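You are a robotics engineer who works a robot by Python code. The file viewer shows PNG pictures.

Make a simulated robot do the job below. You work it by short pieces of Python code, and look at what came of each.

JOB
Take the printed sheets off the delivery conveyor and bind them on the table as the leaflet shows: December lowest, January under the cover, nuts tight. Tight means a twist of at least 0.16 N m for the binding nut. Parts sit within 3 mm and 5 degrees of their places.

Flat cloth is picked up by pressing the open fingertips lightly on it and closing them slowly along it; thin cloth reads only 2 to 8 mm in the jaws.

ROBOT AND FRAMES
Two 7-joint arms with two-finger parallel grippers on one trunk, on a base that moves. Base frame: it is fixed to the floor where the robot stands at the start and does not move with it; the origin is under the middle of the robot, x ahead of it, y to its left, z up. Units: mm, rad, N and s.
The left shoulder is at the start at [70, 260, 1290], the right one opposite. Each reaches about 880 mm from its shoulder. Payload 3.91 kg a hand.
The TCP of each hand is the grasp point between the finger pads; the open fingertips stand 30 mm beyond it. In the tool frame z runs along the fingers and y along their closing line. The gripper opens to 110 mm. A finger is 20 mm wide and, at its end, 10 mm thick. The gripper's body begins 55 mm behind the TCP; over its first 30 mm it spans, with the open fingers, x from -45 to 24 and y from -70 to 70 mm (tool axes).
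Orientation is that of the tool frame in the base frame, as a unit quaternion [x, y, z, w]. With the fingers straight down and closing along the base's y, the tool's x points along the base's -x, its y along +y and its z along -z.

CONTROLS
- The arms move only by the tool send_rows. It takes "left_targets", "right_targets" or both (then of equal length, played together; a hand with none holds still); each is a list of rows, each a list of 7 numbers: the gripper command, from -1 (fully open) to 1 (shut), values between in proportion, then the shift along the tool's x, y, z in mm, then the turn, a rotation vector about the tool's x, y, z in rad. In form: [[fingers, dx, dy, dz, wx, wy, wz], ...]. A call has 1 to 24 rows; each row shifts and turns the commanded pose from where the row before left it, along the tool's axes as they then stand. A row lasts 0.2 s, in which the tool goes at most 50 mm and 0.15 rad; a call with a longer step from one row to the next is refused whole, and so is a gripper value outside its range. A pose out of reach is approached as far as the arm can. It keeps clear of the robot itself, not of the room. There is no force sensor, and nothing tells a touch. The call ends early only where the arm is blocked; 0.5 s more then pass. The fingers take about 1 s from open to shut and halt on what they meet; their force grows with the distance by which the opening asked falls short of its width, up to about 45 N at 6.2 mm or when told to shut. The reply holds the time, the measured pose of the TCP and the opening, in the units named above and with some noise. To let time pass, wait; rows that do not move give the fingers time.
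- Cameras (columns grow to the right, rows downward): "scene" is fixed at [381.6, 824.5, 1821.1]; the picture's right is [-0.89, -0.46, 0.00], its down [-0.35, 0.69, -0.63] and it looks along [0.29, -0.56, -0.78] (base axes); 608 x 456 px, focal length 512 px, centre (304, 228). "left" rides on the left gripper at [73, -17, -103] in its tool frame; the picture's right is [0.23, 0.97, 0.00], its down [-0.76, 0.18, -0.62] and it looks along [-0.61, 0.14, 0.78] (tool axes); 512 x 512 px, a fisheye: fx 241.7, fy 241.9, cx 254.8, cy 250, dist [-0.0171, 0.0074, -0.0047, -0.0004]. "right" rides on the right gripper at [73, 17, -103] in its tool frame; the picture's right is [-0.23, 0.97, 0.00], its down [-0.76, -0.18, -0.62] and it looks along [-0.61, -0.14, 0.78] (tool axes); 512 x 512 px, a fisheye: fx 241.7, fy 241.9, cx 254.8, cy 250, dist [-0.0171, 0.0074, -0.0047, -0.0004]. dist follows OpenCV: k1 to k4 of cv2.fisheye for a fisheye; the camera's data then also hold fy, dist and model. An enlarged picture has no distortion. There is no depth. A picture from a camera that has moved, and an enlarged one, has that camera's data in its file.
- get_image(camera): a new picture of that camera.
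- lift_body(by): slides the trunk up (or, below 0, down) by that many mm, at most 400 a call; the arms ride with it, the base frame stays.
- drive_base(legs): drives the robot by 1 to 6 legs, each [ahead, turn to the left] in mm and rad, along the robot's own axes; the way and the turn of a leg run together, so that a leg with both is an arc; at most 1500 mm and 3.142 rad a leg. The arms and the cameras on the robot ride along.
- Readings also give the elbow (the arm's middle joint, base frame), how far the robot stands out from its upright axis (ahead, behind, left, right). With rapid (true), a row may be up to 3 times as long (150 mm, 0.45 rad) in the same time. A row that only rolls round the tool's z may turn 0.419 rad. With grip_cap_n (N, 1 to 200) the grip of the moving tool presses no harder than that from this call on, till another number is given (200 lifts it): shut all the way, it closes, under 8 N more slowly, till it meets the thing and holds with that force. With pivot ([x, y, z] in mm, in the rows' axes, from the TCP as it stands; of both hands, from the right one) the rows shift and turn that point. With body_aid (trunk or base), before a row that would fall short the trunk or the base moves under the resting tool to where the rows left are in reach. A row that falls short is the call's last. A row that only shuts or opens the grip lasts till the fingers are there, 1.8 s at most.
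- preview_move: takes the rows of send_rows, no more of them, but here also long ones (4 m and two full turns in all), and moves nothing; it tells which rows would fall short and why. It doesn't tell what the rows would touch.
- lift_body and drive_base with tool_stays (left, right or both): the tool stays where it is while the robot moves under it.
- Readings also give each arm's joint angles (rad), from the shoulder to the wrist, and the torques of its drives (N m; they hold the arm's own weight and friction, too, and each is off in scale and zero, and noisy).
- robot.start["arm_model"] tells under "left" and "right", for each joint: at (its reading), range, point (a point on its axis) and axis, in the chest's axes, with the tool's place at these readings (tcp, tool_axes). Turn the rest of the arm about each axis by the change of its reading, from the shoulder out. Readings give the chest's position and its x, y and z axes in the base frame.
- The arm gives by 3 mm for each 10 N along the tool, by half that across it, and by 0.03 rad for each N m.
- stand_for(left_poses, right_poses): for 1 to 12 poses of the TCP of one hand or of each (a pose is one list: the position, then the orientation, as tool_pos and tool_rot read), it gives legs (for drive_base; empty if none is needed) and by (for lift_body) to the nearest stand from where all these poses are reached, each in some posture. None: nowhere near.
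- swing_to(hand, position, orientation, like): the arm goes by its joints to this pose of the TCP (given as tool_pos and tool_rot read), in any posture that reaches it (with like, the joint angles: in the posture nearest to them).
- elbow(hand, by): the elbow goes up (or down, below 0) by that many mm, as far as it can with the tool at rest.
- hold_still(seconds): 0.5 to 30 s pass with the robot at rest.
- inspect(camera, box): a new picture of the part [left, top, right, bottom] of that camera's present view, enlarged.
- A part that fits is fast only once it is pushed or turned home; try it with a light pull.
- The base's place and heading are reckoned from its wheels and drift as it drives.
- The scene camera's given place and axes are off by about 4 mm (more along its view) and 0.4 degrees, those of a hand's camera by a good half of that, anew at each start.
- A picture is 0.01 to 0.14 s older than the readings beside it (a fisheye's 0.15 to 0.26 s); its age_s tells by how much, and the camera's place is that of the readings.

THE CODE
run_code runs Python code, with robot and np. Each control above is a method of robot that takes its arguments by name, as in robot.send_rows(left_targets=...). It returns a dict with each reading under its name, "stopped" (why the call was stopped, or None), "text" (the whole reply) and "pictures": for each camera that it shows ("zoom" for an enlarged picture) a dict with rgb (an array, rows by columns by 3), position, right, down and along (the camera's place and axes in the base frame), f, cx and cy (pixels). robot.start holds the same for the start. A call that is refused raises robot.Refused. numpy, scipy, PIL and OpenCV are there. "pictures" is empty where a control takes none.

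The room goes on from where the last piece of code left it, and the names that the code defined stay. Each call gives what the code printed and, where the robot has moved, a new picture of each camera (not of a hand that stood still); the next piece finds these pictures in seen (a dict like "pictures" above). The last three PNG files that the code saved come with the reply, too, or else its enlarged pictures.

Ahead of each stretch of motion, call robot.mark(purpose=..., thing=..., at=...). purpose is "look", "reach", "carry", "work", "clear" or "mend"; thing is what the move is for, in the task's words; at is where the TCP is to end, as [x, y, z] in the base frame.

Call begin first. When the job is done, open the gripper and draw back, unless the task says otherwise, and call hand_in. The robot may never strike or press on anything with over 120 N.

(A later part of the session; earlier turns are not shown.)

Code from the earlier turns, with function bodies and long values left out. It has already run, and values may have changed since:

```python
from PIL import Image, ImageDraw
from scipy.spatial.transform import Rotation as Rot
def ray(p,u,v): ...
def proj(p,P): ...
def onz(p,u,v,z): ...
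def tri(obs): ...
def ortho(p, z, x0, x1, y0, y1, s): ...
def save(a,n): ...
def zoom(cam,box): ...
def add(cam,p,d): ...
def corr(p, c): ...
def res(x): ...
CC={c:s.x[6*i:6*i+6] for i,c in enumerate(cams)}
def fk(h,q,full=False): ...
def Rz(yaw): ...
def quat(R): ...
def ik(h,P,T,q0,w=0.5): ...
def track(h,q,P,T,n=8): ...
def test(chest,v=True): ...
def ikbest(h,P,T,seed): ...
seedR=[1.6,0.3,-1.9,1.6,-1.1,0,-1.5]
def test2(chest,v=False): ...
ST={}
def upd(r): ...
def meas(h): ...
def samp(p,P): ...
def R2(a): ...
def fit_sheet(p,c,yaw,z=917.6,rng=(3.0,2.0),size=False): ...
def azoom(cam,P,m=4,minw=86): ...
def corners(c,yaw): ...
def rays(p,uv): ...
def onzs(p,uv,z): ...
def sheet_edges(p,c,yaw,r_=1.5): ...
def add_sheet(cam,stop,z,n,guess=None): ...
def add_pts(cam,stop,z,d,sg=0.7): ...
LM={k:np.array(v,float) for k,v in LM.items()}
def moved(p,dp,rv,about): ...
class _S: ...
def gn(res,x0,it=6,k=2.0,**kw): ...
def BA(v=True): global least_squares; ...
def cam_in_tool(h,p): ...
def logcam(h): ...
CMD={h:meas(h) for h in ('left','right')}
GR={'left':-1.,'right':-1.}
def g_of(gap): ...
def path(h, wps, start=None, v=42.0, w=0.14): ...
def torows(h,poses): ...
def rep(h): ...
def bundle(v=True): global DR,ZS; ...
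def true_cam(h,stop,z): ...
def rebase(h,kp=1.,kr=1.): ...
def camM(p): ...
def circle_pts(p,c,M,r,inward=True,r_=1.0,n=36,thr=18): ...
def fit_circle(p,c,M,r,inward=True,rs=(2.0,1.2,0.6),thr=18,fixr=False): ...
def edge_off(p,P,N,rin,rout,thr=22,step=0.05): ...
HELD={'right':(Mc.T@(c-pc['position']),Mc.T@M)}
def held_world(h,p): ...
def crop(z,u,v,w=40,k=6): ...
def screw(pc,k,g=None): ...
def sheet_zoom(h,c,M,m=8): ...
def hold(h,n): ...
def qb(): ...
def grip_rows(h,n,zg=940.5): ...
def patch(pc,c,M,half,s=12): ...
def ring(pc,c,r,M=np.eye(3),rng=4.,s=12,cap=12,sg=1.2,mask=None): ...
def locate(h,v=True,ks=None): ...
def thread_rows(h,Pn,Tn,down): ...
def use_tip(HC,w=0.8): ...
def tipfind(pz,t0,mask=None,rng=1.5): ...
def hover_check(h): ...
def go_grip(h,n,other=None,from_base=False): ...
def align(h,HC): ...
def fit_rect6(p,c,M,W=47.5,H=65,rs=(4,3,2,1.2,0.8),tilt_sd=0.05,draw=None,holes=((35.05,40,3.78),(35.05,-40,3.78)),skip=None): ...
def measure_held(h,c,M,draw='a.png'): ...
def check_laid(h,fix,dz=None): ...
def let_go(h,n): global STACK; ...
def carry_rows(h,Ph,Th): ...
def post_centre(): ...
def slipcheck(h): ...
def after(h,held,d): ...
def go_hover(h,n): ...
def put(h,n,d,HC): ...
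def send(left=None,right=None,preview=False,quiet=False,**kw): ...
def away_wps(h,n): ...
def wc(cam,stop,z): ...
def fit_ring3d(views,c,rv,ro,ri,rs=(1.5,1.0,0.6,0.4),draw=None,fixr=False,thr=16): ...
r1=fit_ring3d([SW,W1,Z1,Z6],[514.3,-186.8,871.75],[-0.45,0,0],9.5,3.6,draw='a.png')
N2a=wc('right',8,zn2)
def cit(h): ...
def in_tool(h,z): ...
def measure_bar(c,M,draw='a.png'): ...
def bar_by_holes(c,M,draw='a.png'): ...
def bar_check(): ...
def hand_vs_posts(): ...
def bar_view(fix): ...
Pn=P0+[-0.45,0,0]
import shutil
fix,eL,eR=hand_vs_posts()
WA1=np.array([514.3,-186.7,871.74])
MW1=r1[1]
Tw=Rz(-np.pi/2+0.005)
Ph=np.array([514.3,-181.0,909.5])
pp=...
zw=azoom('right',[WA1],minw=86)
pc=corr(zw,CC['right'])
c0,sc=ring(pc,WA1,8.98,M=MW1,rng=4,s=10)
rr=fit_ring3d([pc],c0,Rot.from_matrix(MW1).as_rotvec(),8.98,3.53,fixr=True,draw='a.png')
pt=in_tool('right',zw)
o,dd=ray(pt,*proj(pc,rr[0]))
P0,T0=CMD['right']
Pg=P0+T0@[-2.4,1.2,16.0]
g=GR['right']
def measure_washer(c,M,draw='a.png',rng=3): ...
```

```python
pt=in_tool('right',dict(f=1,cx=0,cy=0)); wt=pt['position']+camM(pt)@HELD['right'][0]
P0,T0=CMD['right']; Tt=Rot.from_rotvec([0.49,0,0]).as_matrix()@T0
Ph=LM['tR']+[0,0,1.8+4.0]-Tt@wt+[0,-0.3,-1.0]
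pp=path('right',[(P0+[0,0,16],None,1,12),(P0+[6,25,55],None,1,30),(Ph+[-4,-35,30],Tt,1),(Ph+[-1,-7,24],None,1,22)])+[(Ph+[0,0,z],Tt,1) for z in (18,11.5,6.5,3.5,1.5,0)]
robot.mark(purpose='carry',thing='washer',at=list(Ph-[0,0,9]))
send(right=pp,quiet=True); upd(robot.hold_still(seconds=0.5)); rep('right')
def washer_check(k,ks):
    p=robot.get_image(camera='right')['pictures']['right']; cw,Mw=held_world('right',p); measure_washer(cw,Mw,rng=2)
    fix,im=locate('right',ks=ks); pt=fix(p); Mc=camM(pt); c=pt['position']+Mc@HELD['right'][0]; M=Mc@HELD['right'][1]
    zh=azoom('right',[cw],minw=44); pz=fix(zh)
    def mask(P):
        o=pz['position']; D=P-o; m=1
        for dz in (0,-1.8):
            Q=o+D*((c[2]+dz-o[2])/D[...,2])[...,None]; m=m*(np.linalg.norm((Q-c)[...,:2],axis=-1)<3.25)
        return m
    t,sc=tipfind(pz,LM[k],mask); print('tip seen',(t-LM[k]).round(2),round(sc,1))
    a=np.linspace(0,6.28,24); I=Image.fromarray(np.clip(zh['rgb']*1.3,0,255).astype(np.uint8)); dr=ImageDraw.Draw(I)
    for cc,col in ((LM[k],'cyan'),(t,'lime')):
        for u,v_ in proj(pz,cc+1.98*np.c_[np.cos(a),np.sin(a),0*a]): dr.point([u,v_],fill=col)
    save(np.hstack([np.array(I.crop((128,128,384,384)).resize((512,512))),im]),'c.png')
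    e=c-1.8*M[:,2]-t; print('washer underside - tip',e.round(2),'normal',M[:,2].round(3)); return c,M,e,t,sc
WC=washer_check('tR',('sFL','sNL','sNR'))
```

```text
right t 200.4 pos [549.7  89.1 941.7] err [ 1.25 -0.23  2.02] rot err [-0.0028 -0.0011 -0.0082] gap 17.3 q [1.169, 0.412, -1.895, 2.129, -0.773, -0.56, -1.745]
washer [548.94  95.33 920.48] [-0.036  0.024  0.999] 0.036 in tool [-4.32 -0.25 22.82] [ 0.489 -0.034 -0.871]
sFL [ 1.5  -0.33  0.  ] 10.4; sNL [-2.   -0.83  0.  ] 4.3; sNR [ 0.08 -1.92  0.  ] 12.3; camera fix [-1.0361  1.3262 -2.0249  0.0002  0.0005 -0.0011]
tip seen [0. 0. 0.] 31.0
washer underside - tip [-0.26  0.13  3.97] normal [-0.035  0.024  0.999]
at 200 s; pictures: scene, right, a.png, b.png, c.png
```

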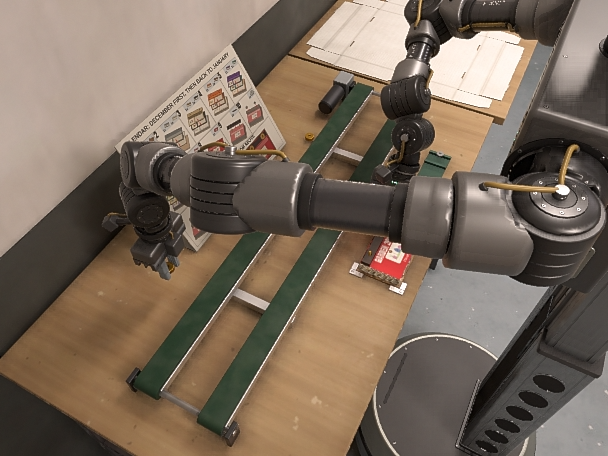

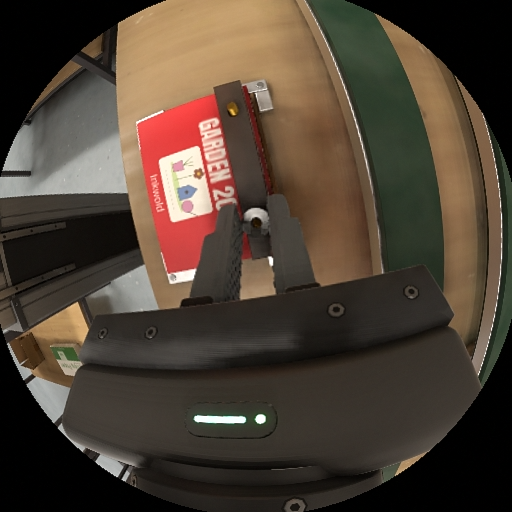

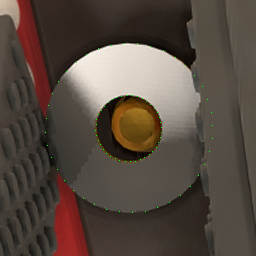

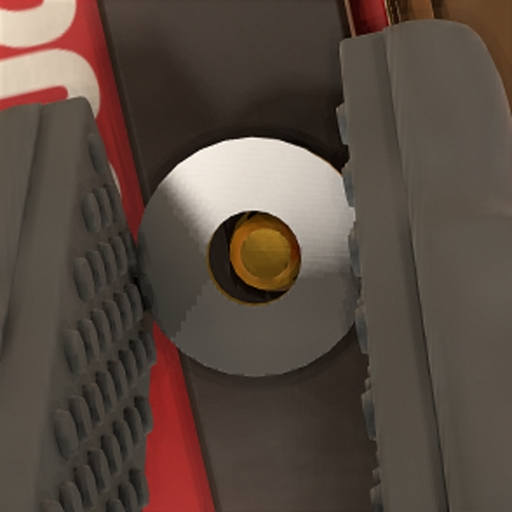

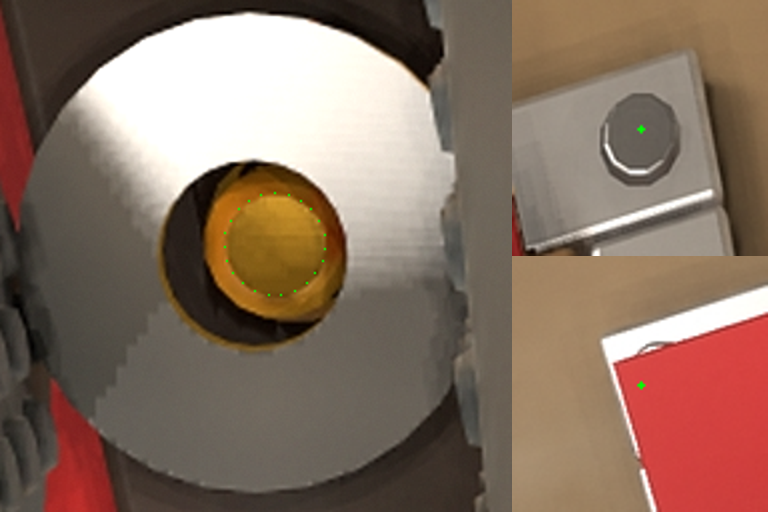

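```python
WC=washer_check('tR',('sFL','sNR')); c,M,e,t,sc=WC
down=c[2]-909.3; print('down',down); assert np.hypot(e[0],e[1])<1.2 and 7<down<13
P0,T0=CMD['right']; Pn=P0-0.8*np.array([e[0],e[1],0])
send(right=[(Pn-[0,0,z],T0,1) for z in (0.8,2.5,4,5.5,7.3,down)],quiet=True); upd(robot.hold_still(seconds=0.5)); rep('right')
WC=washer_check('tR',('sFL','sNR'))
```

```text
washer [548.93  95.33 920.38] [0.003 0.025 1.   ] 0.027 in tool [-4.38 -0.25 22.91] [ 0.49   0.005 -0.872]
sFL [ 1.5  -0.33  0.  ] 10.4; sNR [ 0.08 -1.92  0.  ] 11.9; camera fix [-1.2658  1.3582 -2.1573  0.0006  0.0003  0.0007]
tip seen [-0.15  0.05  0.  ] 30.4
washer underside - tip [-0.36  0.13  3.72] normal [0.003 0.024 1.   ]
down 8.921549483474678
right t 202.4 pos [548.7  87.5 932. ] err [-0.04 -1.73  1.24] rot err [-0.0028 -0.0011 -0.0082] gap 17.6 q [1.147, 0.414, -1.897, 2.107, -0.752, -0.562, -1.782]
washer [547.02  95.58 910.72] [0.011 0.332 0.943] 0.051 in tool [-3.79 -0.19 22.08] [ 0.735  0.01  -0.678]
sFL [-0.5  -0.83  0.  ] 10.1; sNR [-1.58 -1.67  0.  ] 12.0; camera fix [ 0.5875  1.3402 -1.2411  0.0007 -0.0007  0.0014]
tip seen [-0.05  0.05  0.  ] 34.6
washer underside - tip [-0.39 -0.17 -4.94] normal [0.01  0.331 0.944]
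at 202 s; pictures: scene, right, a.png, b.png, c.png
```

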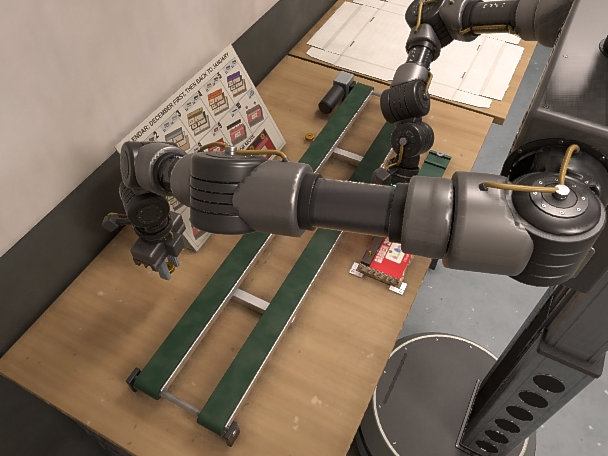

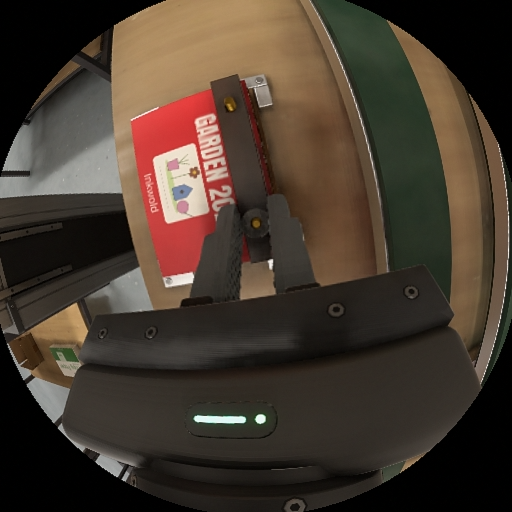

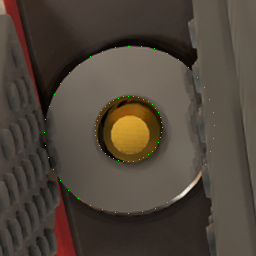

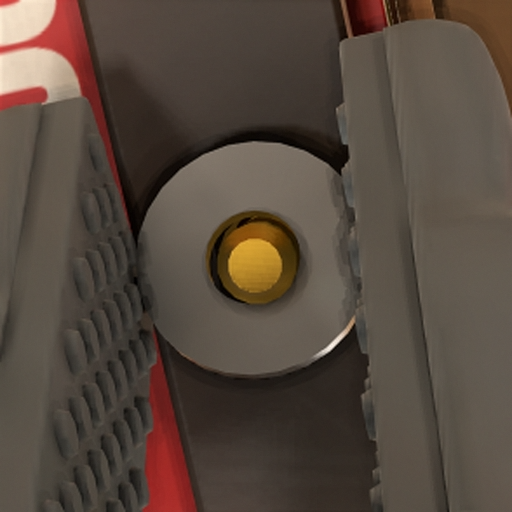

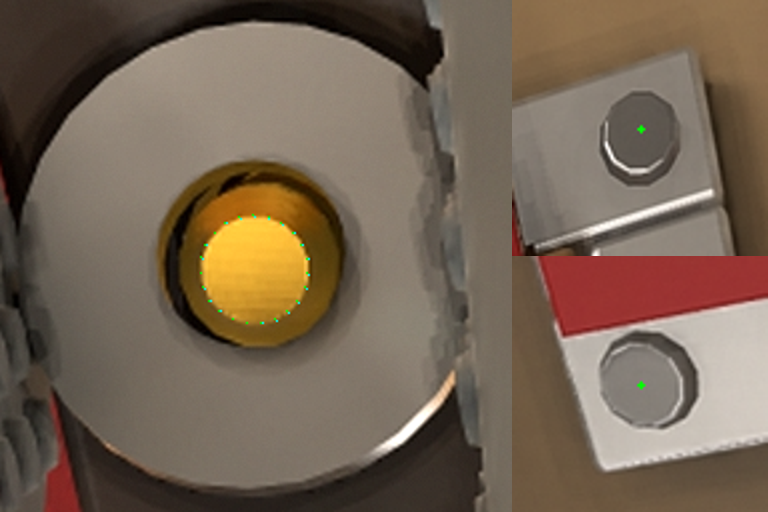

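```python
robot.mark(purpose='clear',thing='washer',at=list(CMD['right'][0]))
send(right=[(*CMD['right'],g_of(34))],quiet=True); upd(robot.hold_still(seconds=0.5))
fix,_=locate('right',ks=('sFL','sNR'))
z=azoom('right',[LM['tR']-[0,0,9]],minw=60); pz=fix(z); save(z['rgb'],'b.png')
g=np.r_[LM['tR'][:2],903.8]; c0,sc=ring(pz,g,8.98,rng=2,s=10)
rr=fit_ring3d([pz],c0,[0,0,0],8.98,3.53,rs=(1.0,.6,.4,.3),fixr=True,draw='a.png'); print(rr[0],rr[1][:,2],rr[4])
```

```text
sFL [-0.42 -0.83  0.  ] 10.6; sNR [-1.42 -1.75  0.  ] 11.4; camera fix [ 0.4604  1.3671 -1.2586  0.0007 -0.0006  0.0009]
[547.5725  96.3607 902.9253] [ 0.0041 -0.0123  0.9999] 0.03275923285846005
at 204 s; pictures: scene, right, b.png, a.png
```

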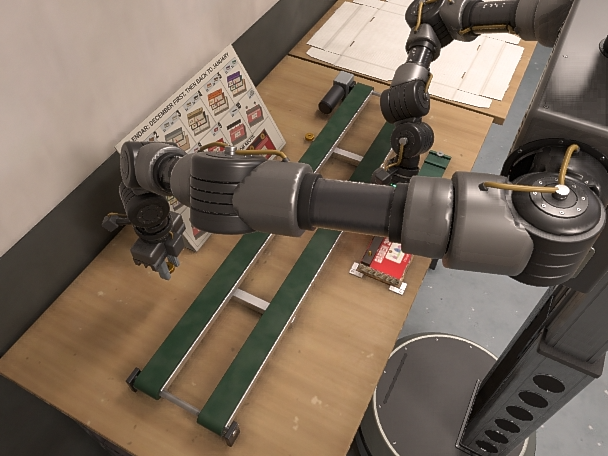

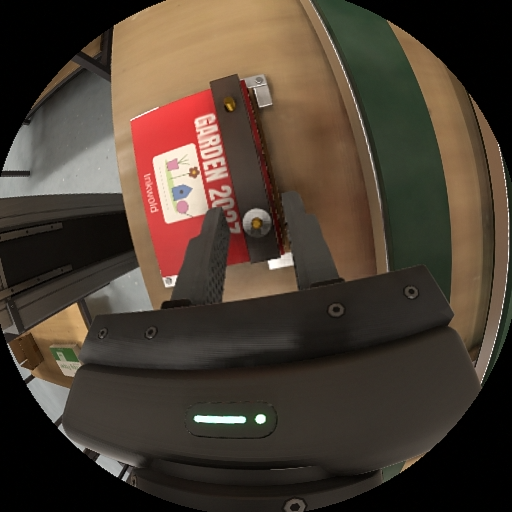

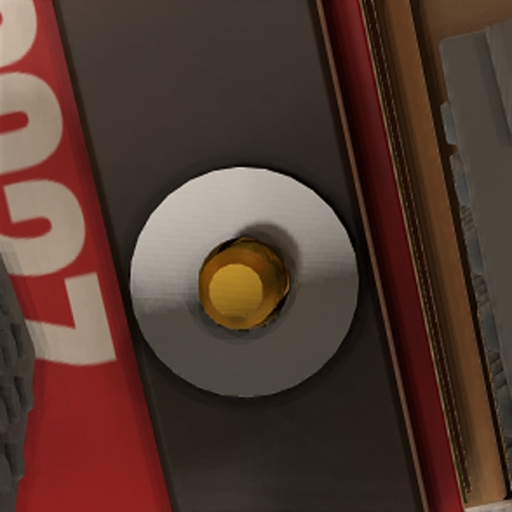

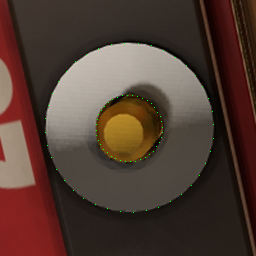

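```python
WA2=np.array([516.1,-238.7,875.8]); Tw=Rz(-np.pi); P0,T0=CMD['right']; Ph=WA2+[0.5,0,34.0]
Tm=Rot.from_rotvec([0.33,0,0]).as_matrix()@Rz(-np.pi/2-0.15)
pp=path('right',[(P0+[0,-6,24],None,None,16),(P0+[-4,-55,40],Tm,None),(Ph+[2,35,42],Rz(-np.pi+0.1),g_of(32)),(Ph+[0,6,28],Tw,None,25)],w=0.145)+[(Ph+[0,0,z],Tw,g_of(32)) for z in (18,10,5,2,0)]
robot.mark(purpose='reach',thing='washer',at=list(WA2+[0,0,23.5]))
send(right=pp,quiet=True); upd(robot.hold_still(seconds=0.5)); rep('right')
zw=azoom('right',[WA2],minw=86); save(zw['rgb'],'b.png'); pc=corr(zw,CC['right'])
c0,sc=ring(pc,WA2,8.98,rng=4,s=10); print(c0-WA2,sc)
rr=fit_ring3d([pc],c0,[0,0,0],8.98,3.53,fixr=True,draw='a.png'); print(rr[0],rr[1][:,2],rr[2:])
pt=in_tool('right',zw); o,dd=ray(pt,*proj(pc,rr[0])); print('in tool',o+dd*np.linalg.norm(rr[0]-pc['position']), 'by known height',o+dd*np.linalg.norm(onz(pc,*proj(pc,rr[0]),WA2[2])-pc['position']), onz(pc,*proj(pc,rr[0]),WA2[2])-WA2)
```

```text
right t 208.7 pos [ 516.9 -239.4  910.3] err [ 0.3 -0.7  0.5] rot err [-0.     0.002 -0.006] gap 34.3 q [1.323, 1.026, -2.166, 2.231, -0.953, -0.569, -0.511]
[0.6 0.3 0. ] 12.726471430305974
[ 516.5423 -238.3109  875.4563] [0.0024 0.0001 1.    ] (np.float64(8.979869201532646), np.float64(3.530331735998621), 0.021352429348738156)
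in tool [-0.5982 -0.6957 33.9482] by known height [-0.4134 -0.6522 33.604 ] [0.6278 0.3443 0.    ]
at 209 s; pictures: scene, right, b.png, a.png
```

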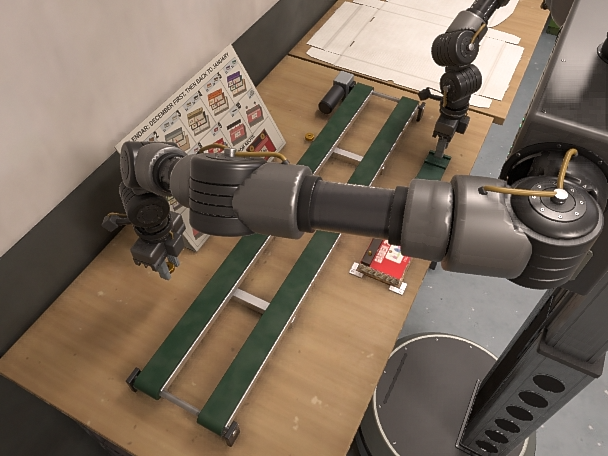

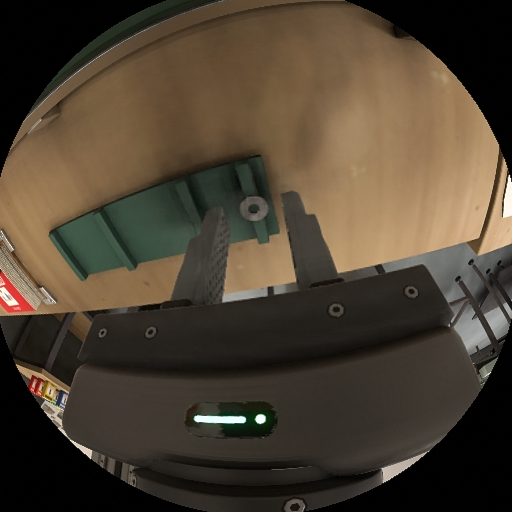

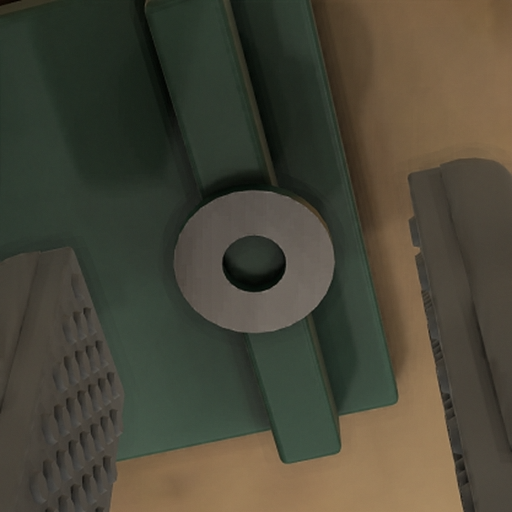

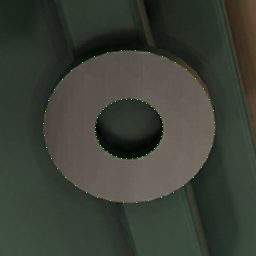

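```python
P0,T0=CMD['right']; Pg=P0+T0@[-0.8,-0.4,10.8]; g=GR['right']
send(right=[(Pg+[0,0,z],T0,g) for z in (7.5,4,1.5,0)],quiet=True)
send(right=[(Pg,T0,1)],grip_cap_n=12); assert 16<ST['right_finger_gap']<19.5
cw,Mw=measure_washer(WA2,np.eye(3))
pt=in_tool('right',dict(f=1,cx=0,cy=0)); wt=pt['position']+camM(pt)@HELD['right'][0]
P0=CMD['right'][0]; Tt=Rz(-np.pi/2+0.012); Ph=LM['tL']+[0,0,1.8+3.0]-Tt@wt+[-0.6,-0.3,-0.6]
pp=path('right',[(P0+[0,0,16],None,1,12),(P0+[4,25,55],Rz(-np.pi+0.12),1,30),(Ph+[-3,-35,28],Tt,1),(Ph+[-1,-7,24],None,1,22)])+[(Ph+[0,0,z],Tt,1) for z in (18,11.5,6.5,3.5,1.5,0)]
robot.mark(purpose='carry',thing='washer',at=list(Ph-[0,0,10]))
send(right=pp,quiet=True); upd(robot.hold_still(seconds=0.5)); rep('right')
p=robot.get_image(camera='right')['pictures']['right']
HELD['right']=(HELD['right'][0],camM(corr(p,CC['right'])).T@np.eye(3))
WC=washer_check('tL',('sFL','sNL'))
```

```text
right t 211.5 pos [ 513.9 -237.8  898.7] err [-1.9  0.5 -0.3] rot err [-0.     0.006 -0.01 ] gap 17.6 q [1.288, 1.018, -2.164, 2.204, -0.923, -0.581, -0.534]
washer [ 515.75 -237.71  876.81] [-0.     0.002  1.   ] 0.03 in tool [ 2.07 -0.29 22.62] [-0.005 -0.002 -1.   ]
right t 216.6 pos [546.  172.3 939.8] err [-1.14 -1.96  0.28] rot err [ 0.0028  0.     -0.0063] gap 17.6 q [1.405, -0.25, -2.039, 1.785, -1.182, -0.248, -1.131]
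washer [545.8  175.28 917.5 ] [-0.014 -0.007  1.   ] 0.022 in tool [ 2.04 -0.25 22.57] [-0.004 -0.013 -1.   ]
sFL [-0.17 -0.92  0.  ] 7.5; sNL [-0.75 -0.67  0.  ] 13.5; camera fix [ 0.1249  0.6658 -0.8123  0.0004 -0.0001  0.002 ]
tip seen [0.05 0.25 0.  ] 20.8
washer underside - tip [-1.37 -0.91  2.17] normal [-0.014 -0.008  1.   ]
at 217 s; pictures: scene, right, a.png, b.png, c.png
```

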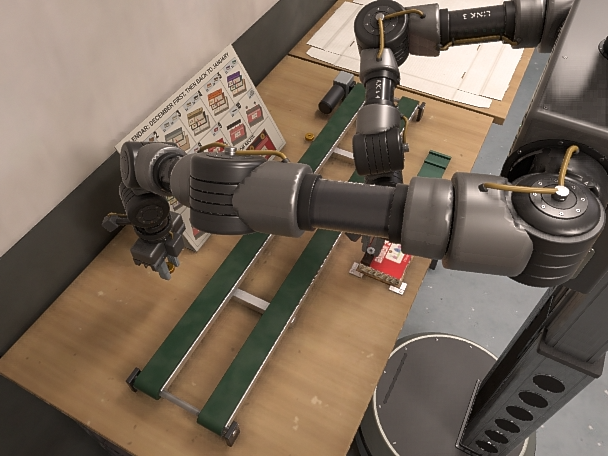

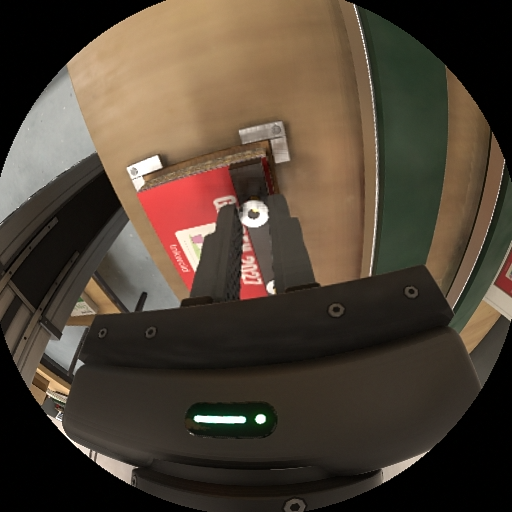

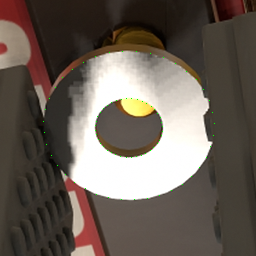

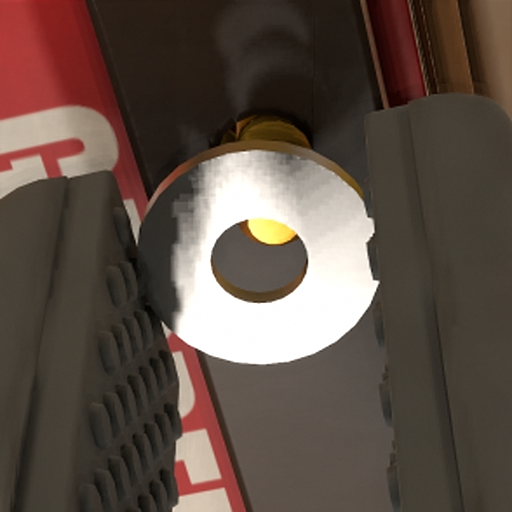

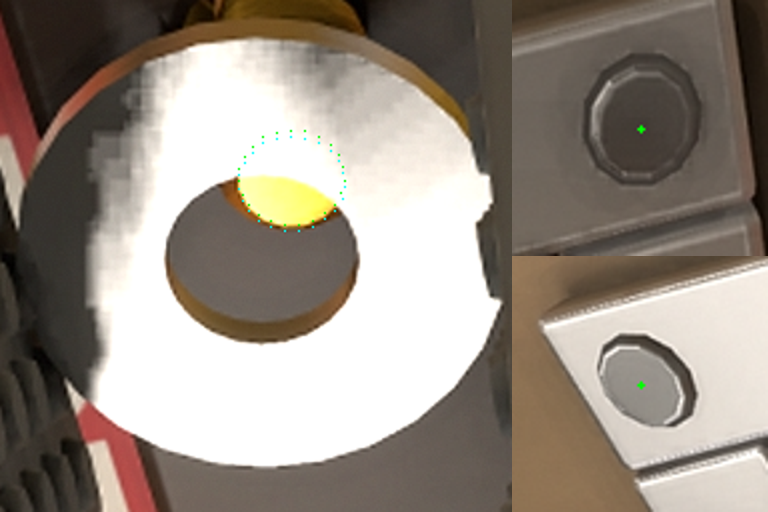

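```python
c,M,e,t,sc=WC; LM['tL']=LM['tL']+0.7*(t-LM['tL'])
P0,T0=CMD['right']; Pn=P0-0.8*np.array([e[0],e[1],0])-[0,0,0.8]
send(right=[(Pn,T0,1)],quiet=True); upd(robot.hold_still(seconds=0.5))
WC=washer_check('tL',('sFL','sNL')); c,M,e,t,sc=WC
if np.hypot(e[0],e[1])<0.9:
    down=c[2]-908.0; print('down',down); Pn=Pn-0.7*np.array([e[0],e[1],0])
    send(right=[(Pn-[0,0,z],T0,1) for z in (1,2.5,4,6,down)],quiet=True); upd(robot.hold_still(seconds=0.5)); WC=washer_check('tL',('sFL','sNL'))
```

```text
washer [546.63 175.46 917.13] [-0.012 -0.005  1.   ] 0.024 in tool [ 1.99 -0.26 22.68] [-0.002 -0.012 -1.   ]
sFL [-0.67 -1.    0.  ] 8.0; sNL [-1.75 -1.33  0.  ] 13.0; camera fix [ 0.6884  0.6711 -1.4641  0.0004 -0.0007 -0.0023]
tip seen [-0.05 -0.35  0.  ] 37.1
washer underside - tip [-0.14 -0.23  1.13] normal [-0.013 -0.005  1.   ]
down 7.631019064516863
washer [550.39 175.99 910.2 ] [-0.013 -0.016  1.   ] 0.037 in tool [ 2.33 -0.21 22.06] [-0.013 -0.013 -1.   ]
sFL [ 1.58 -1.    0.  ] 7.4; sNL [ 0.83 -0.83  0.  ] 13.0; camera fix [-1.5099  0.7027 -1.0485  0.0004  0.0004  0.0012]
tip seen [ 0.6  -0.15  0.  ] 19.2
washer underside - tip [ 0.88  0.1  -5.37] normal [-0.013 -0.017  1.   ]
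at 220 s; pictures: scene, right, a.png, b.png, c.png
```

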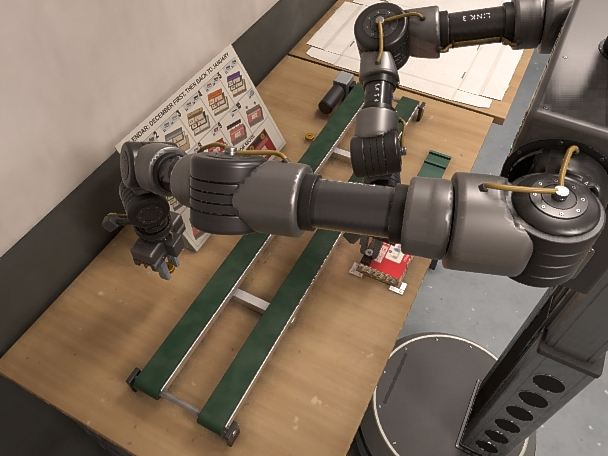

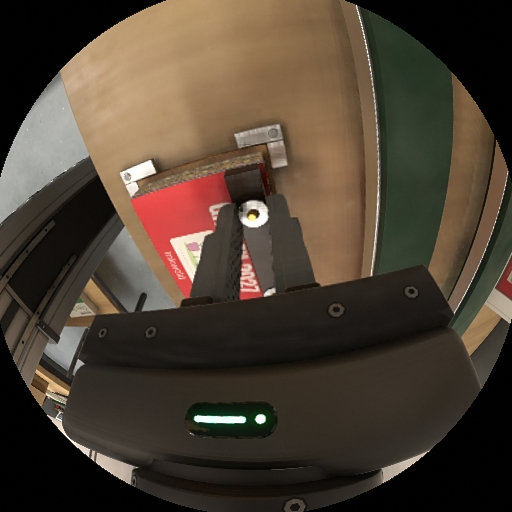

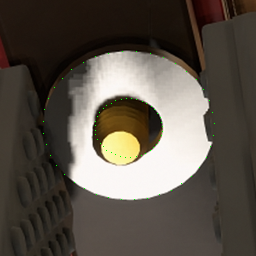

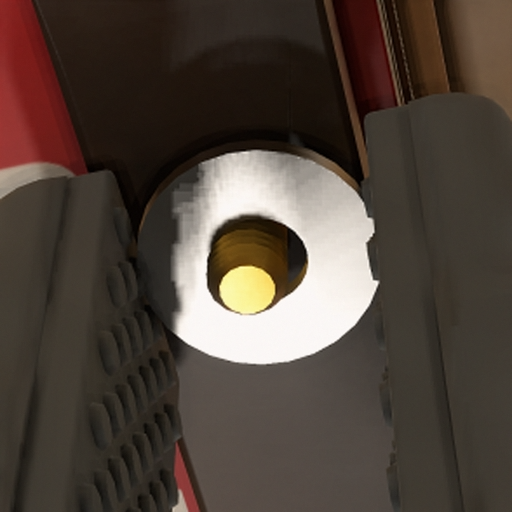

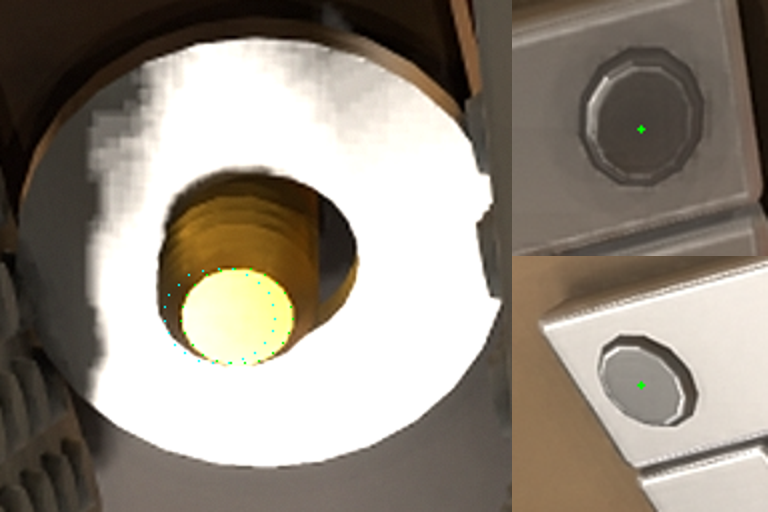

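```python
robot.mark(purpose='clear',thing='washer',at=list(CMD['right'][0]))
send(right=[(*CMD['right'],g_of(40))],quiet=True); upd(robot.hold_still(seconds=0.5))
fix,_=locate('right'); ims=[]
for k in ('tL','tR'):
    z=azoom('right',[LM[k]-[0,0,7]],minw=60); pz=fix(z); ims.append(z['rgb'])
    t,sc=tipfind(pz,LM[k]); print(k,(t-LM[k]).round(2),sc)
    if k=='tL':
        LM[k]=t; g=np.r_[t[:2],903.8]; c0,sc=ring(pz,g,8.98,rng=2,s=10)
        rr=fit_ring3d([pz],c0,[0,0,0],8.98,3.53,rs=(1.0,.6,.4,.3),fixr=True,draw='a.png'); print(rr[0],rr[1][:,2],rr[4])
save(np.hstack(ims),'b.png'); print(LM['tL'],LM['tR'])
sn2=zoom('scene',[285,115,335,155]); save(sn2['rgb'],'c.png')
```

```text
sFL [ 1.33 -0.58  0.  ] 8.5; sNL [ 0.58 -0.92  0.  ] 12.9; camera fix [-1.1831  0.3567 -1.0165  0.0002  0.0001 -0.0026]
tL [ 0.6  -0.45  0.  ] 70.66817180096163
[548.7606 176.4316 903.4445] [ 0.     -0.0009  1.    ] 0.028036299082586424
tR [ 1.   -0.45  0.  ] 2.6773017204550253
[548.06  176.355 912.7  ] [548.14  96.53 912.7 ]
at 221 s; pictures: scene, right, a.png, b.png, c.png
```

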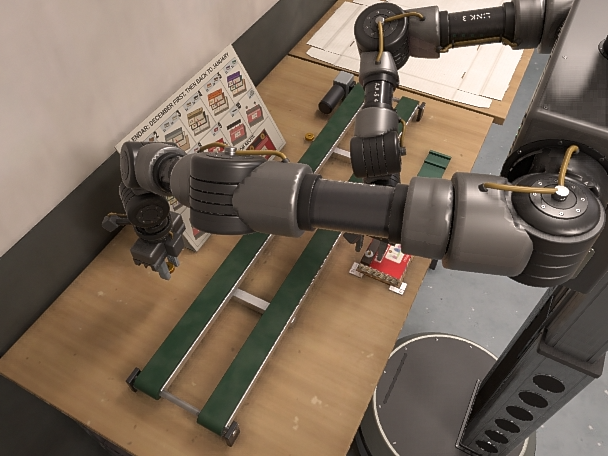

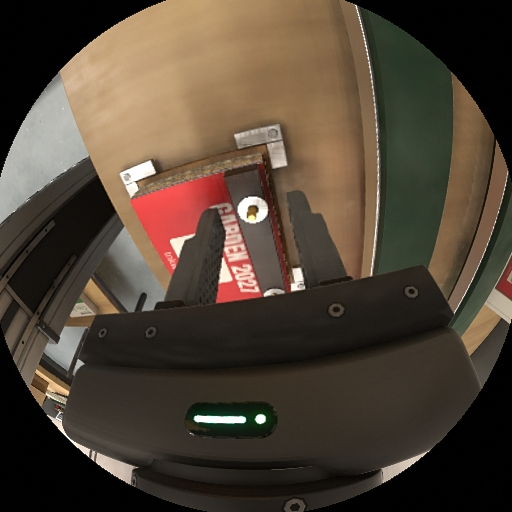

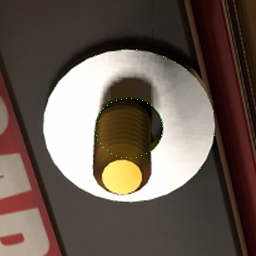

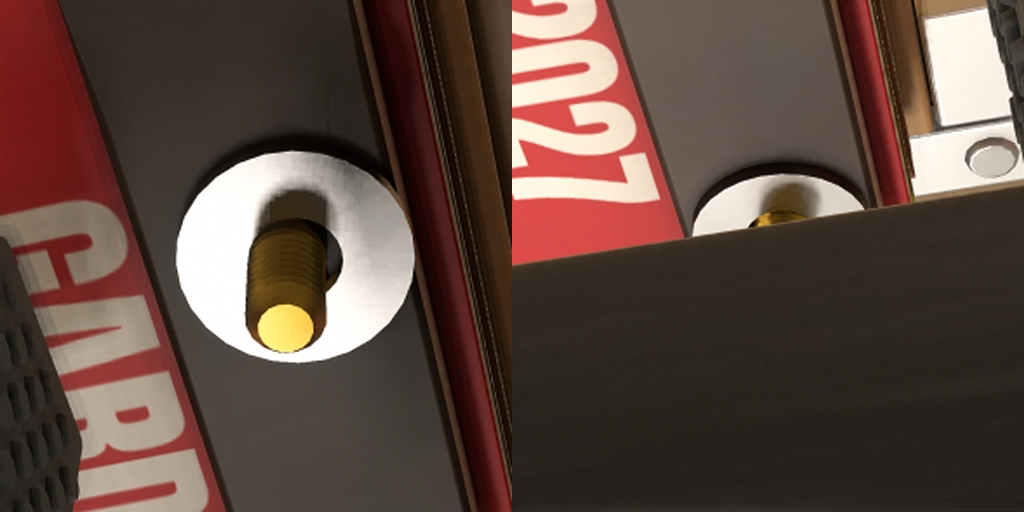

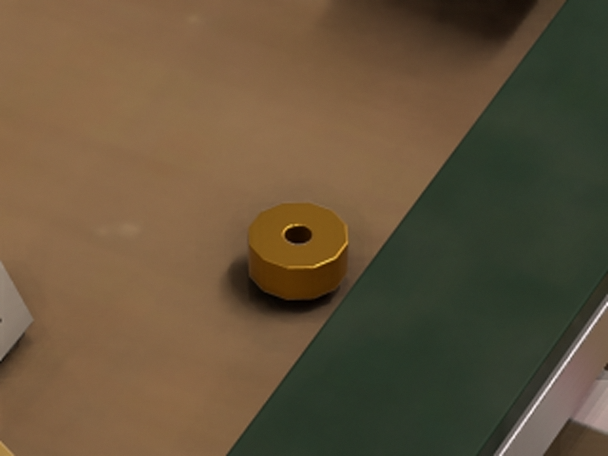

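```python
N2s=wc('scene',0,sn2); NUT2,e=tri([(N2s,297,234),(N2a,244,295)]); print(NUT2,e)
NUT2=onz(N2a,244,295,873.5); print(NUT2,onz(N2s,297,234,873.5))
vv=[(222,232),(255,223),(285,232),(304,256),(308,290),(293,327),(266,355),(231,364)]
Q=np.array([onz(N2a,u,v,873.5) for u,v in vv]); print(np.linalg.norm(Q-NUT2,axis=1).round(1),np.degrees(np.arctan2((Q-NUT2)[:,1],(Q-NUT2)[:,0])).round()%30)
print('belt edge',onz(N2s,228,456,916.7),onz(N2s,568,0,916.7),'leaflet corner',onz(N2s,33,320,862))
for yaw in (-90,-120,-150):
    print(yaw,ikbest('right',NUT2+[0,0,19]-[227,125,1374],Rz(np.radians(yaw)),seedR)[:2])
for yaw in (270,290,300): print(yaw,ikbest('left',np.array([548,176,945])-[227,125,1374],Rz(np.radians(yaw)),seedR)[:2])
print(ST['left_joint angles'],ST['right_joint angles'])
```

```text
[ 860.2995 -137.6809  875.1643] [0.04, 0.04]
[ 860.7308 -138.1768  873.5   ] [ 861.1132 -139.3835  873.5   ]
[12.5 12.3 12.1 12.  12.1 12.2 12.9 12.8] [15. 18. 19. 20. 20. 17. 16. 15.]
belt edge [818.3141 -22.1198 916.7   ] [ 819.8985 -201.1648  916.7   ] leaflet corner [909.3794 -93.1928 862.    ]
-90 (array([ 0.6817,  0.037 ,  0.0868,  0.9304, -0.552 , -1.62  ,  2.0314]), np.float64(0.09379306823670547))
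-120 (array([ 1.3116,  0.2298, -1.9993,  0.7071, -1.0546,  0.1845, -2.0362]), np.float64(0.054361970848106525))
-150 (array([ 1.2935,  0.231 , -1.9316,  0.6797, -1.0903,  0.1425, -1.5608]), np.float64(0.05208704913951744))
270 (array([ 1.4427, -0.0196, -2.1143,  2.0508, -1.1362, -0.3565,  2.0263]), np.float64(0.057459737414043026))
290 (array([ 1.4379, -0.0167, -2.1078,  2.0503, -1.144 , -0.358 ,  2.3738]), np.float64(0.07017736556525696))
300 (array([ 1.4343, -0.0144, -2.1028,  2.0499, -1.15  , -0.3591,  2.5472]), np.float64(0.08038892104507887))
[1.524, 0.316, -2.197, 0.831, -1.04, 0.38, -0.82] [1.389, -0.25, -2.053, 1.758, -1.169, -0.253, -1.157]
at 221 s; pictures: none, as the robot has not moved
```

```python
def fit_nut(pc,c,M,R_=12.28,rs=(2.0,1.2,.7,.4),draw='a.png',fixz=False,ang=None):
    # top face of the 12-sided nut; M[:,0] points to a corner
    c=np.array(c,float); ap=R_*np.cos(np.pi/12); M=M.copy(); o0=pc['position']
    loc=[];nn=[]
    for k in range(12):
        a=np.pi/12+k*np.pi/6; n=np.array([np.cos(a),np.sin(a),0]); t=np.array([-n[1],n[0],0])
        for s in np.linspace(-2.2,2.2,7): loc.append(n*ap+s*t); nn.append(n)
    loc=np.array(loc); nn=np.array(nn); tg=np.c_[-nn[:,1],nn[:,0],nn[:,2]]
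    for r_ in rs:
        P=c+loc@M.T; N=nn@M.T; o=edge_off(pc,P,N,r_,r_,thr=18); ok=~np.isnan(o); D=(P+N*o[:,None])[ok]-o0
        def f(x):
            Mx=M@R2(x[3]); n=np.cross(c+x[:3]+loc[ok]@Mx.T-o0,tg[ok]@Mx.T); n/=np.linalg.norm(n,axis=1)[:,None]
            return np.r_[(D*n).sum(1)/.12,x[:2]/3,x[2]/(0.01 if fixz else 3),x[3]/.2]
        s=gn(f,np.zeros(4),it=4,k=1.5); c=c+s.x[:3]; M=M@R2(s.x[3])
    I=Image.fromarray(pc['rgb']); dr=ImageDraw.Draw(I)
    for (u,v),e in zip(proj(pc,D+o0),s.fun): dr.ellipse([u-1,v-1,u+1,v+1],fill='lime' if abs(e)<2 else 'red')
    a=np.linspace(0,6.28,20)
    for u,v in proj(pc,c+3.9*np.c_[np.cos(a),np.sin(a),0*a]@M.T): dr.point([u,v],fill='cyan')
    I.save(draw); return c,M,int((abs(s.fun[:-4])<2).sum())
def nut_in_tool(h,g=None,draw='a.png',M=None):
    g=np.array([1.,0,18]) if g is None else g
    p=robot.get_image(camera=h)['pictures'][h]; uv=proj(in_tool(h,p),g)
    z=zoom(h,[uv[0]-35,uv[1]-35,uv[0]+35,uv[1]+35]); pt=in_tool(h,z)
    F=np.diag([1.,-1,-1]); q=dict(pt)
    for k in ('position','right','down','along'): q[k]=F@pt[k]
    c0,sc=ring(q,F@g,12.05,rng=4,s=8,sg=1.5)
    best=None
    for a0 in ([15,0] if M is None else [M]):
        r_=fit_nut(q,c0,R2(np.radians(a0)),draw=draw)
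        if best is None or r_[2]>best[0][2]: best=(r_,a0)
    c,M_,k=fit_nut(q,best[0][0],best[0][1],rs=(.6,.4),draw=draw)
    ang=np.degrees(np.arctan2(M_[1,0],M_[0,0]))%30
    print(h,'nut top in tool',(F@c).round(2),'corner angle',round(ang,1),'inliers',k); return F@c,ang
NT,_=nut_in_tool('left')
Tl=Rz(np.radians(305)); Ph=LM['tL']+[0,0,12+4.0]-Tl@NT+[0,0.8,0.5]
P0,T0=CMD['left']
pl=path('left',[(P0+[-60,-40,12],Rz(np.radians(205)),1,36),(Ph+[45,40,32],Rz(np.radians(292)),1),(Ph+[8,7,25],Tl,1,22)])+[(Ph+[0,0,z],Tl,1) for z in (18,11.5,6.5,3.5,1.5,0)]
NUT2=np.array([860.4,-137.9,874.3]); Tn2=Rz(np.radians(-177.5)); P0,T0=CMD['right']; Pr=NUT2+[0,0,48]
pr=path('right',[(P0+[0,0,26],None,None,18),(P0+[35,-40,50],Rz(np.radians(-100)),None),(Pr+[-35,25,58],Rz(np.radians(-170)),g_of(44)),(Pr+[-6,3,40],Tn2,None,28)])+[(Pr+[0,0,z],Tn2,g_of(44)) for z in (25,13,6,2,0)]
pl=hold('left',max(0,len(pr)-len(pl)+1))+pl; print(len(pl),len(pr))
robot.mark(purpose='carry',thing='binding nut',at=list(Ph-[0,0,5]))
send(left=pl,right=pr,quiet=True); upd(robot.hold_still(seconds=0.5)); rep('left'); rep('right')
NT,_=nut_in_tool('left',NT)
```

```text
left nut top in tool [ 0.73  1.05 19.3 ] corner angle 15.1 inliers 76
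22 19
left t 226.0 pos [548.2 174.  946.4] err [ 0.59 -1.95 -2.1 ] rot err [-0.0018  0.0009 -0.0049] gap 24.3 q [1.403, -0.003, -2.072, 2.042, -1.19, -0.372, 2.63]
right t 226.0 pos [ 860.3 -140.2  924.6] err [-0.1 -2.3  2.3] rot err [ 0.0021 -0.004  -0.0056] gap 44.6 q [1.377, 0.269, -2.012, 0.829, -1.07, 0.178, -0.967]
left nut top in tool [ 4.68  0.02 12.43] corner angle 15.4 inliers 82
at 226 s; pictures: scene, right, left, a.png
```

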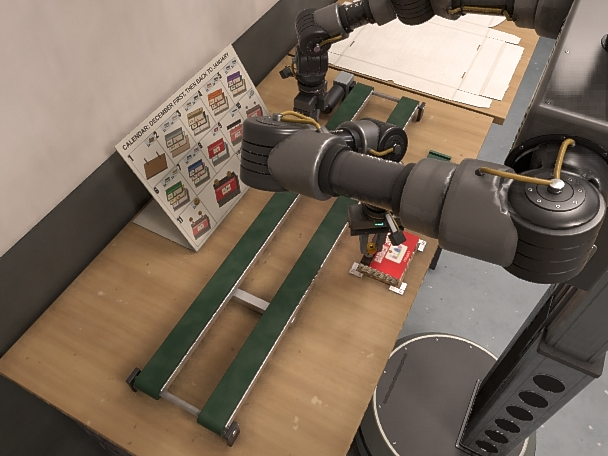

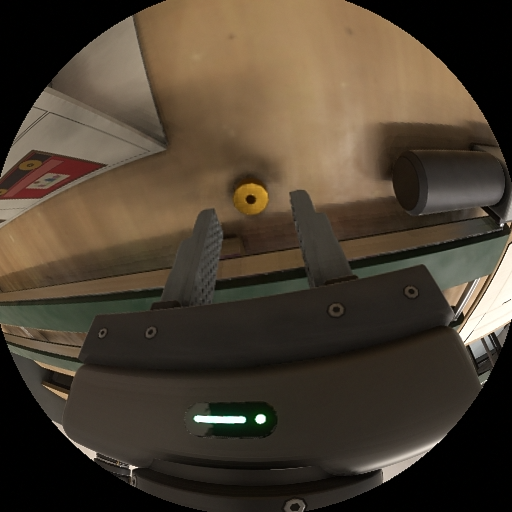

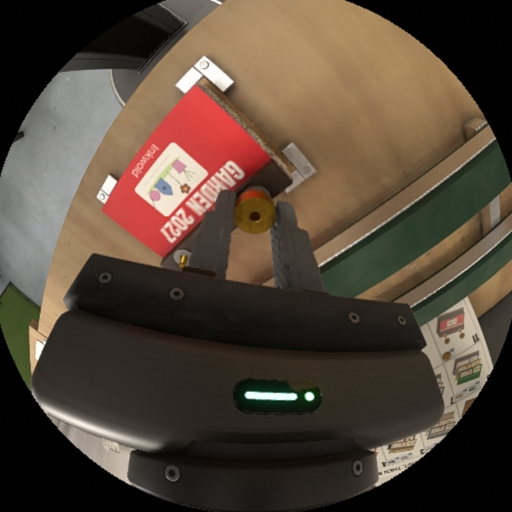

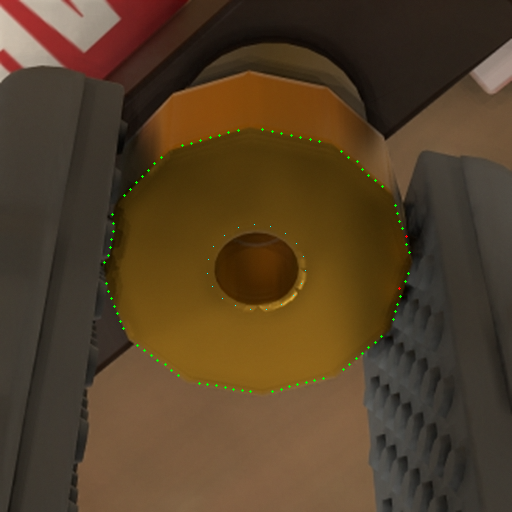

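```python
sn=zoom('scene',[345,225,400,285]); save(sn['rgb'],'b.png')
fix,im=locate('left',ks=('sFL','sNL','sNR'))
p=robot.get_image(camera='left')['pictures']['left']; uv=proj(in_tool('left',p),[3,0,15.5])
zn=zoom('left',[uv[0]-35,uv[1]-42,uv[0]+35,uv[1]+28]); save(np.hstack([np.clip(zn['rgb']*1.3,0,255),im]),'a.png')
zt=azoom('left',[LM['tR']],minw=60); print(tipfind(fix(zt),LM['tR'])[0]-LM['tR'])
Ss=wc('scene',0,sn); print(proj(Ss,[LM['tL'],LM['sFL'],LM['tL']-[0,0,9]]))
```

```text
sFL [ 0.17 -0.08  0.  ] 8.5; sNL [-1.25 -0.17  0.  ] 15.0; sNR [-1.25 -2.    0.  ] 12.3; camera fix [ 0.7063 -0.0774 -2.2127  0.0003 -0.0003 -0.0001]
[ 0.3  -0.15  0.  ]
[[282.9151 201.5327]
 [149.5921 350.4709]
 [279.7137 219.6191]]
at 226 s; pictures: b.png, a.png
```

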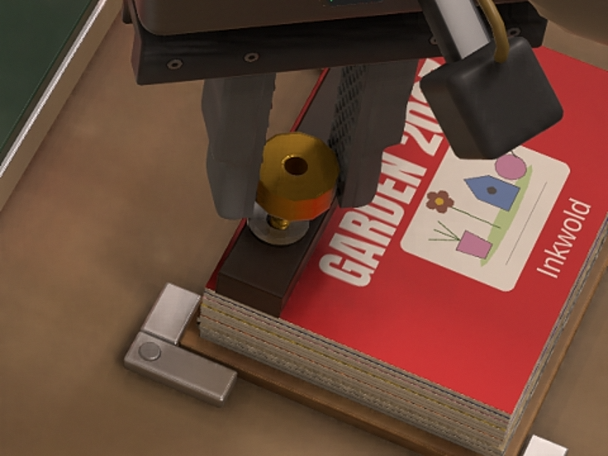

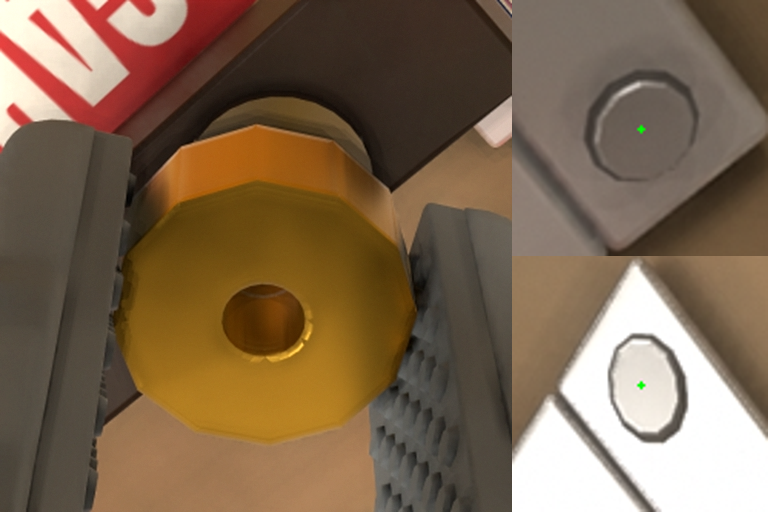

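```python
def scene_local(z,uv,k='sFL'):
    S_=wc('scene',0,z); q=dict(S_); du=np.array(uv)-proj(S_,LM[k]); q['cx']+=du[0]; q['cy']+=du[1]; return q
Ss=wc('scene',0,sn); cs,_=ring(Ss,LM['sFL'],2.9,rng=2); print(cs-LM['sFL'],proj(Ss,cs))
hs,_=ring(Ss,onz(Ss,295.5,165.5,930),3.5,rng=1); print(proj(Ss,hs))
Ss=scene_local(sn,proj(Ss,cs)); pz=fix(zn)
hh,_=ring(pz,onz(pz,263.5,320,929),3.5,rng=.6,s=20); print(proj(pz,hh))
X,e=tri([(Ss,*proj(wc('scene',0,sn),hs)),(pz,*proj(pz,hh))]); print('hole rim',X,e,'minus tip',X-LM['tL'])
pt=in_tool('left',zn); o,dd=ray(pt,*proj(pz,hh)); print('in tool',o+dd*np.linalg.norm(X-pz['position']))
for zt_ in (13,15,17,19):
    dist=(zt_-o[2])/dd[2]; oo,d2=ray(pz,*proj(pz,hh)); print(zt_,(o+dd*dist).round(2),(oo+d2*dist-LM['tL']).round(2),'hole dia',(304-223)/zn['f']*dist*(d2@pz['along']))
wz,_=ring(Ss,np.r_[LM['tL'][:2],903.6],8.98,rng=2); print('washer by scene',wz-LM['tL'])
```

```text
[-0.0833 -0.25    0.    ] [150.1992 349.9571]
[295.5 165.5]
[263.0531 320.3506]
hole rim [546.3232 176.5151 931.2156] [0.09, 0.09] minus tip [-1.7368  0.1601 18.5156]
in tool [ 3.5691  0.2245 14.2537]
13 [ 4.29  0.05 13.  ] [-2.35  0.7  19.73] hole dia 6.54000907262059
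15 [ 3.14  0.33 15.  ] [-1.46 -0.09 17.73] hole dia 6.650727968028554
17 [ 1.98  0.6  17.  ] [-0.58 -0.88 15.73] hole dia 6.761446863436518
19 [ 0.82  0.87 19.  ] [ 0.31 -1.68 13.73] hole dia 6.872165758844482
washer by scene [ 0.5833  0.3333 -9.1   ]
at 226 s; pictures: none, as the robot has not moved
```

```python
NH={'left':np.array([3.35,0.27,14.6])}   # rim of the hole, half a mm under the top
def nut_check(h,k,ks,show=True):
    fix,im=locate(h,ks=ks); p=robot.get_image(camera=h)['pictures'][h]; uv=proj(in_tool(h,p),NH[h])
    zn=zoom(h,[uv[0]-35,uv[1]-40,uv[0]+35,uv[1]+30]); pz=fix(zn); pt=in_tool(h,zn)
    W=camM(pz)@camM(pt).T; X=pz['position']+W@(NH[h]-pt['position'])
    hh,sc=ring(pz,X,3.35,rng=2.5,s=20); print('hole moved in view by',(hh-X).round(2),round(sc,1))
    print('hand says: rim - tip',(X-LM[k]).round(2),'tool axis',W[:,2].round(3))
    sn=zoom('scene',[345,225,400,285] if k=='tL' else [355,200,410,260]); Ss=wc('scene',0,sn)
    hs,sc=ring(Ss,X,3.4,rng=2.5); X2,e=tri([(Ss,*proj(Ss,hs)),(pz,*proj(pz,hh))]); print('both say: rim - tip',(X2-LM[k]).round(2),e,round(sc,1))
    I=Image.fromarray(sn['rgb']); u,v=proj(Ss,hs); ImageDraw.Draw(I).point([u,v],fill='lime')
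    J=Image.fromarray(zn['rgb']); u2,v2=proj(pz,hh); ImageDraw.Draw(J).ellipse([u2-1,v2-1,u2+1,v2+1],fill='lime')
    save(np.hstack([np.array(J),np.array(I.crop((int(u)-100,int(v)-80,int(u)+100,int(v)+120)).resize((512,512),Image.BICUBIC))]),'a.png')
    return X,X2,W
P0,T0=CMD['left']; Pn=P0+[1.3,0,0]
send(left=[(Pn-[0,0,z],T0,1) for z in (1.5,3.5,5,5.8)],quiet=True); upd(robot.hold_still(seconds=0.5)); rep('left')
NC=nut_check('left','tL',('sFL','sNL','sNR'))
```

```text
left t 227.4 pos [548.5 174.9 941. ] err [-0.41 -1.05 -1.7 ] rot err [-0.0009 -0.0018 -0.0049] gap 24.3 q [1.393, 0.0, -2.077, 2.032, -1.185, -0.379, 2.618]
sFL [0.08 0.83 0.  ] 8.4; sNL [-0.42  0.75  0.  ] 14.8; sNR [-0.42  0.17  0.  ] 12.1; camera fix [ 0.2331 -0.8203 -0.7596 -0.0001 -0.0001 -0.0002]
hole moved in view by [-0.05  0.    0.  ] 10.7
hand says: rim - tip [-1.69  0.22 13.42] tool axis [ 0.002  0.    -1.   ]
both say: rim - tip [-2.18  0.63 14.65] [0.11, 0.11] 9.2
at 227 s; pictures: scene, left, a.png
```

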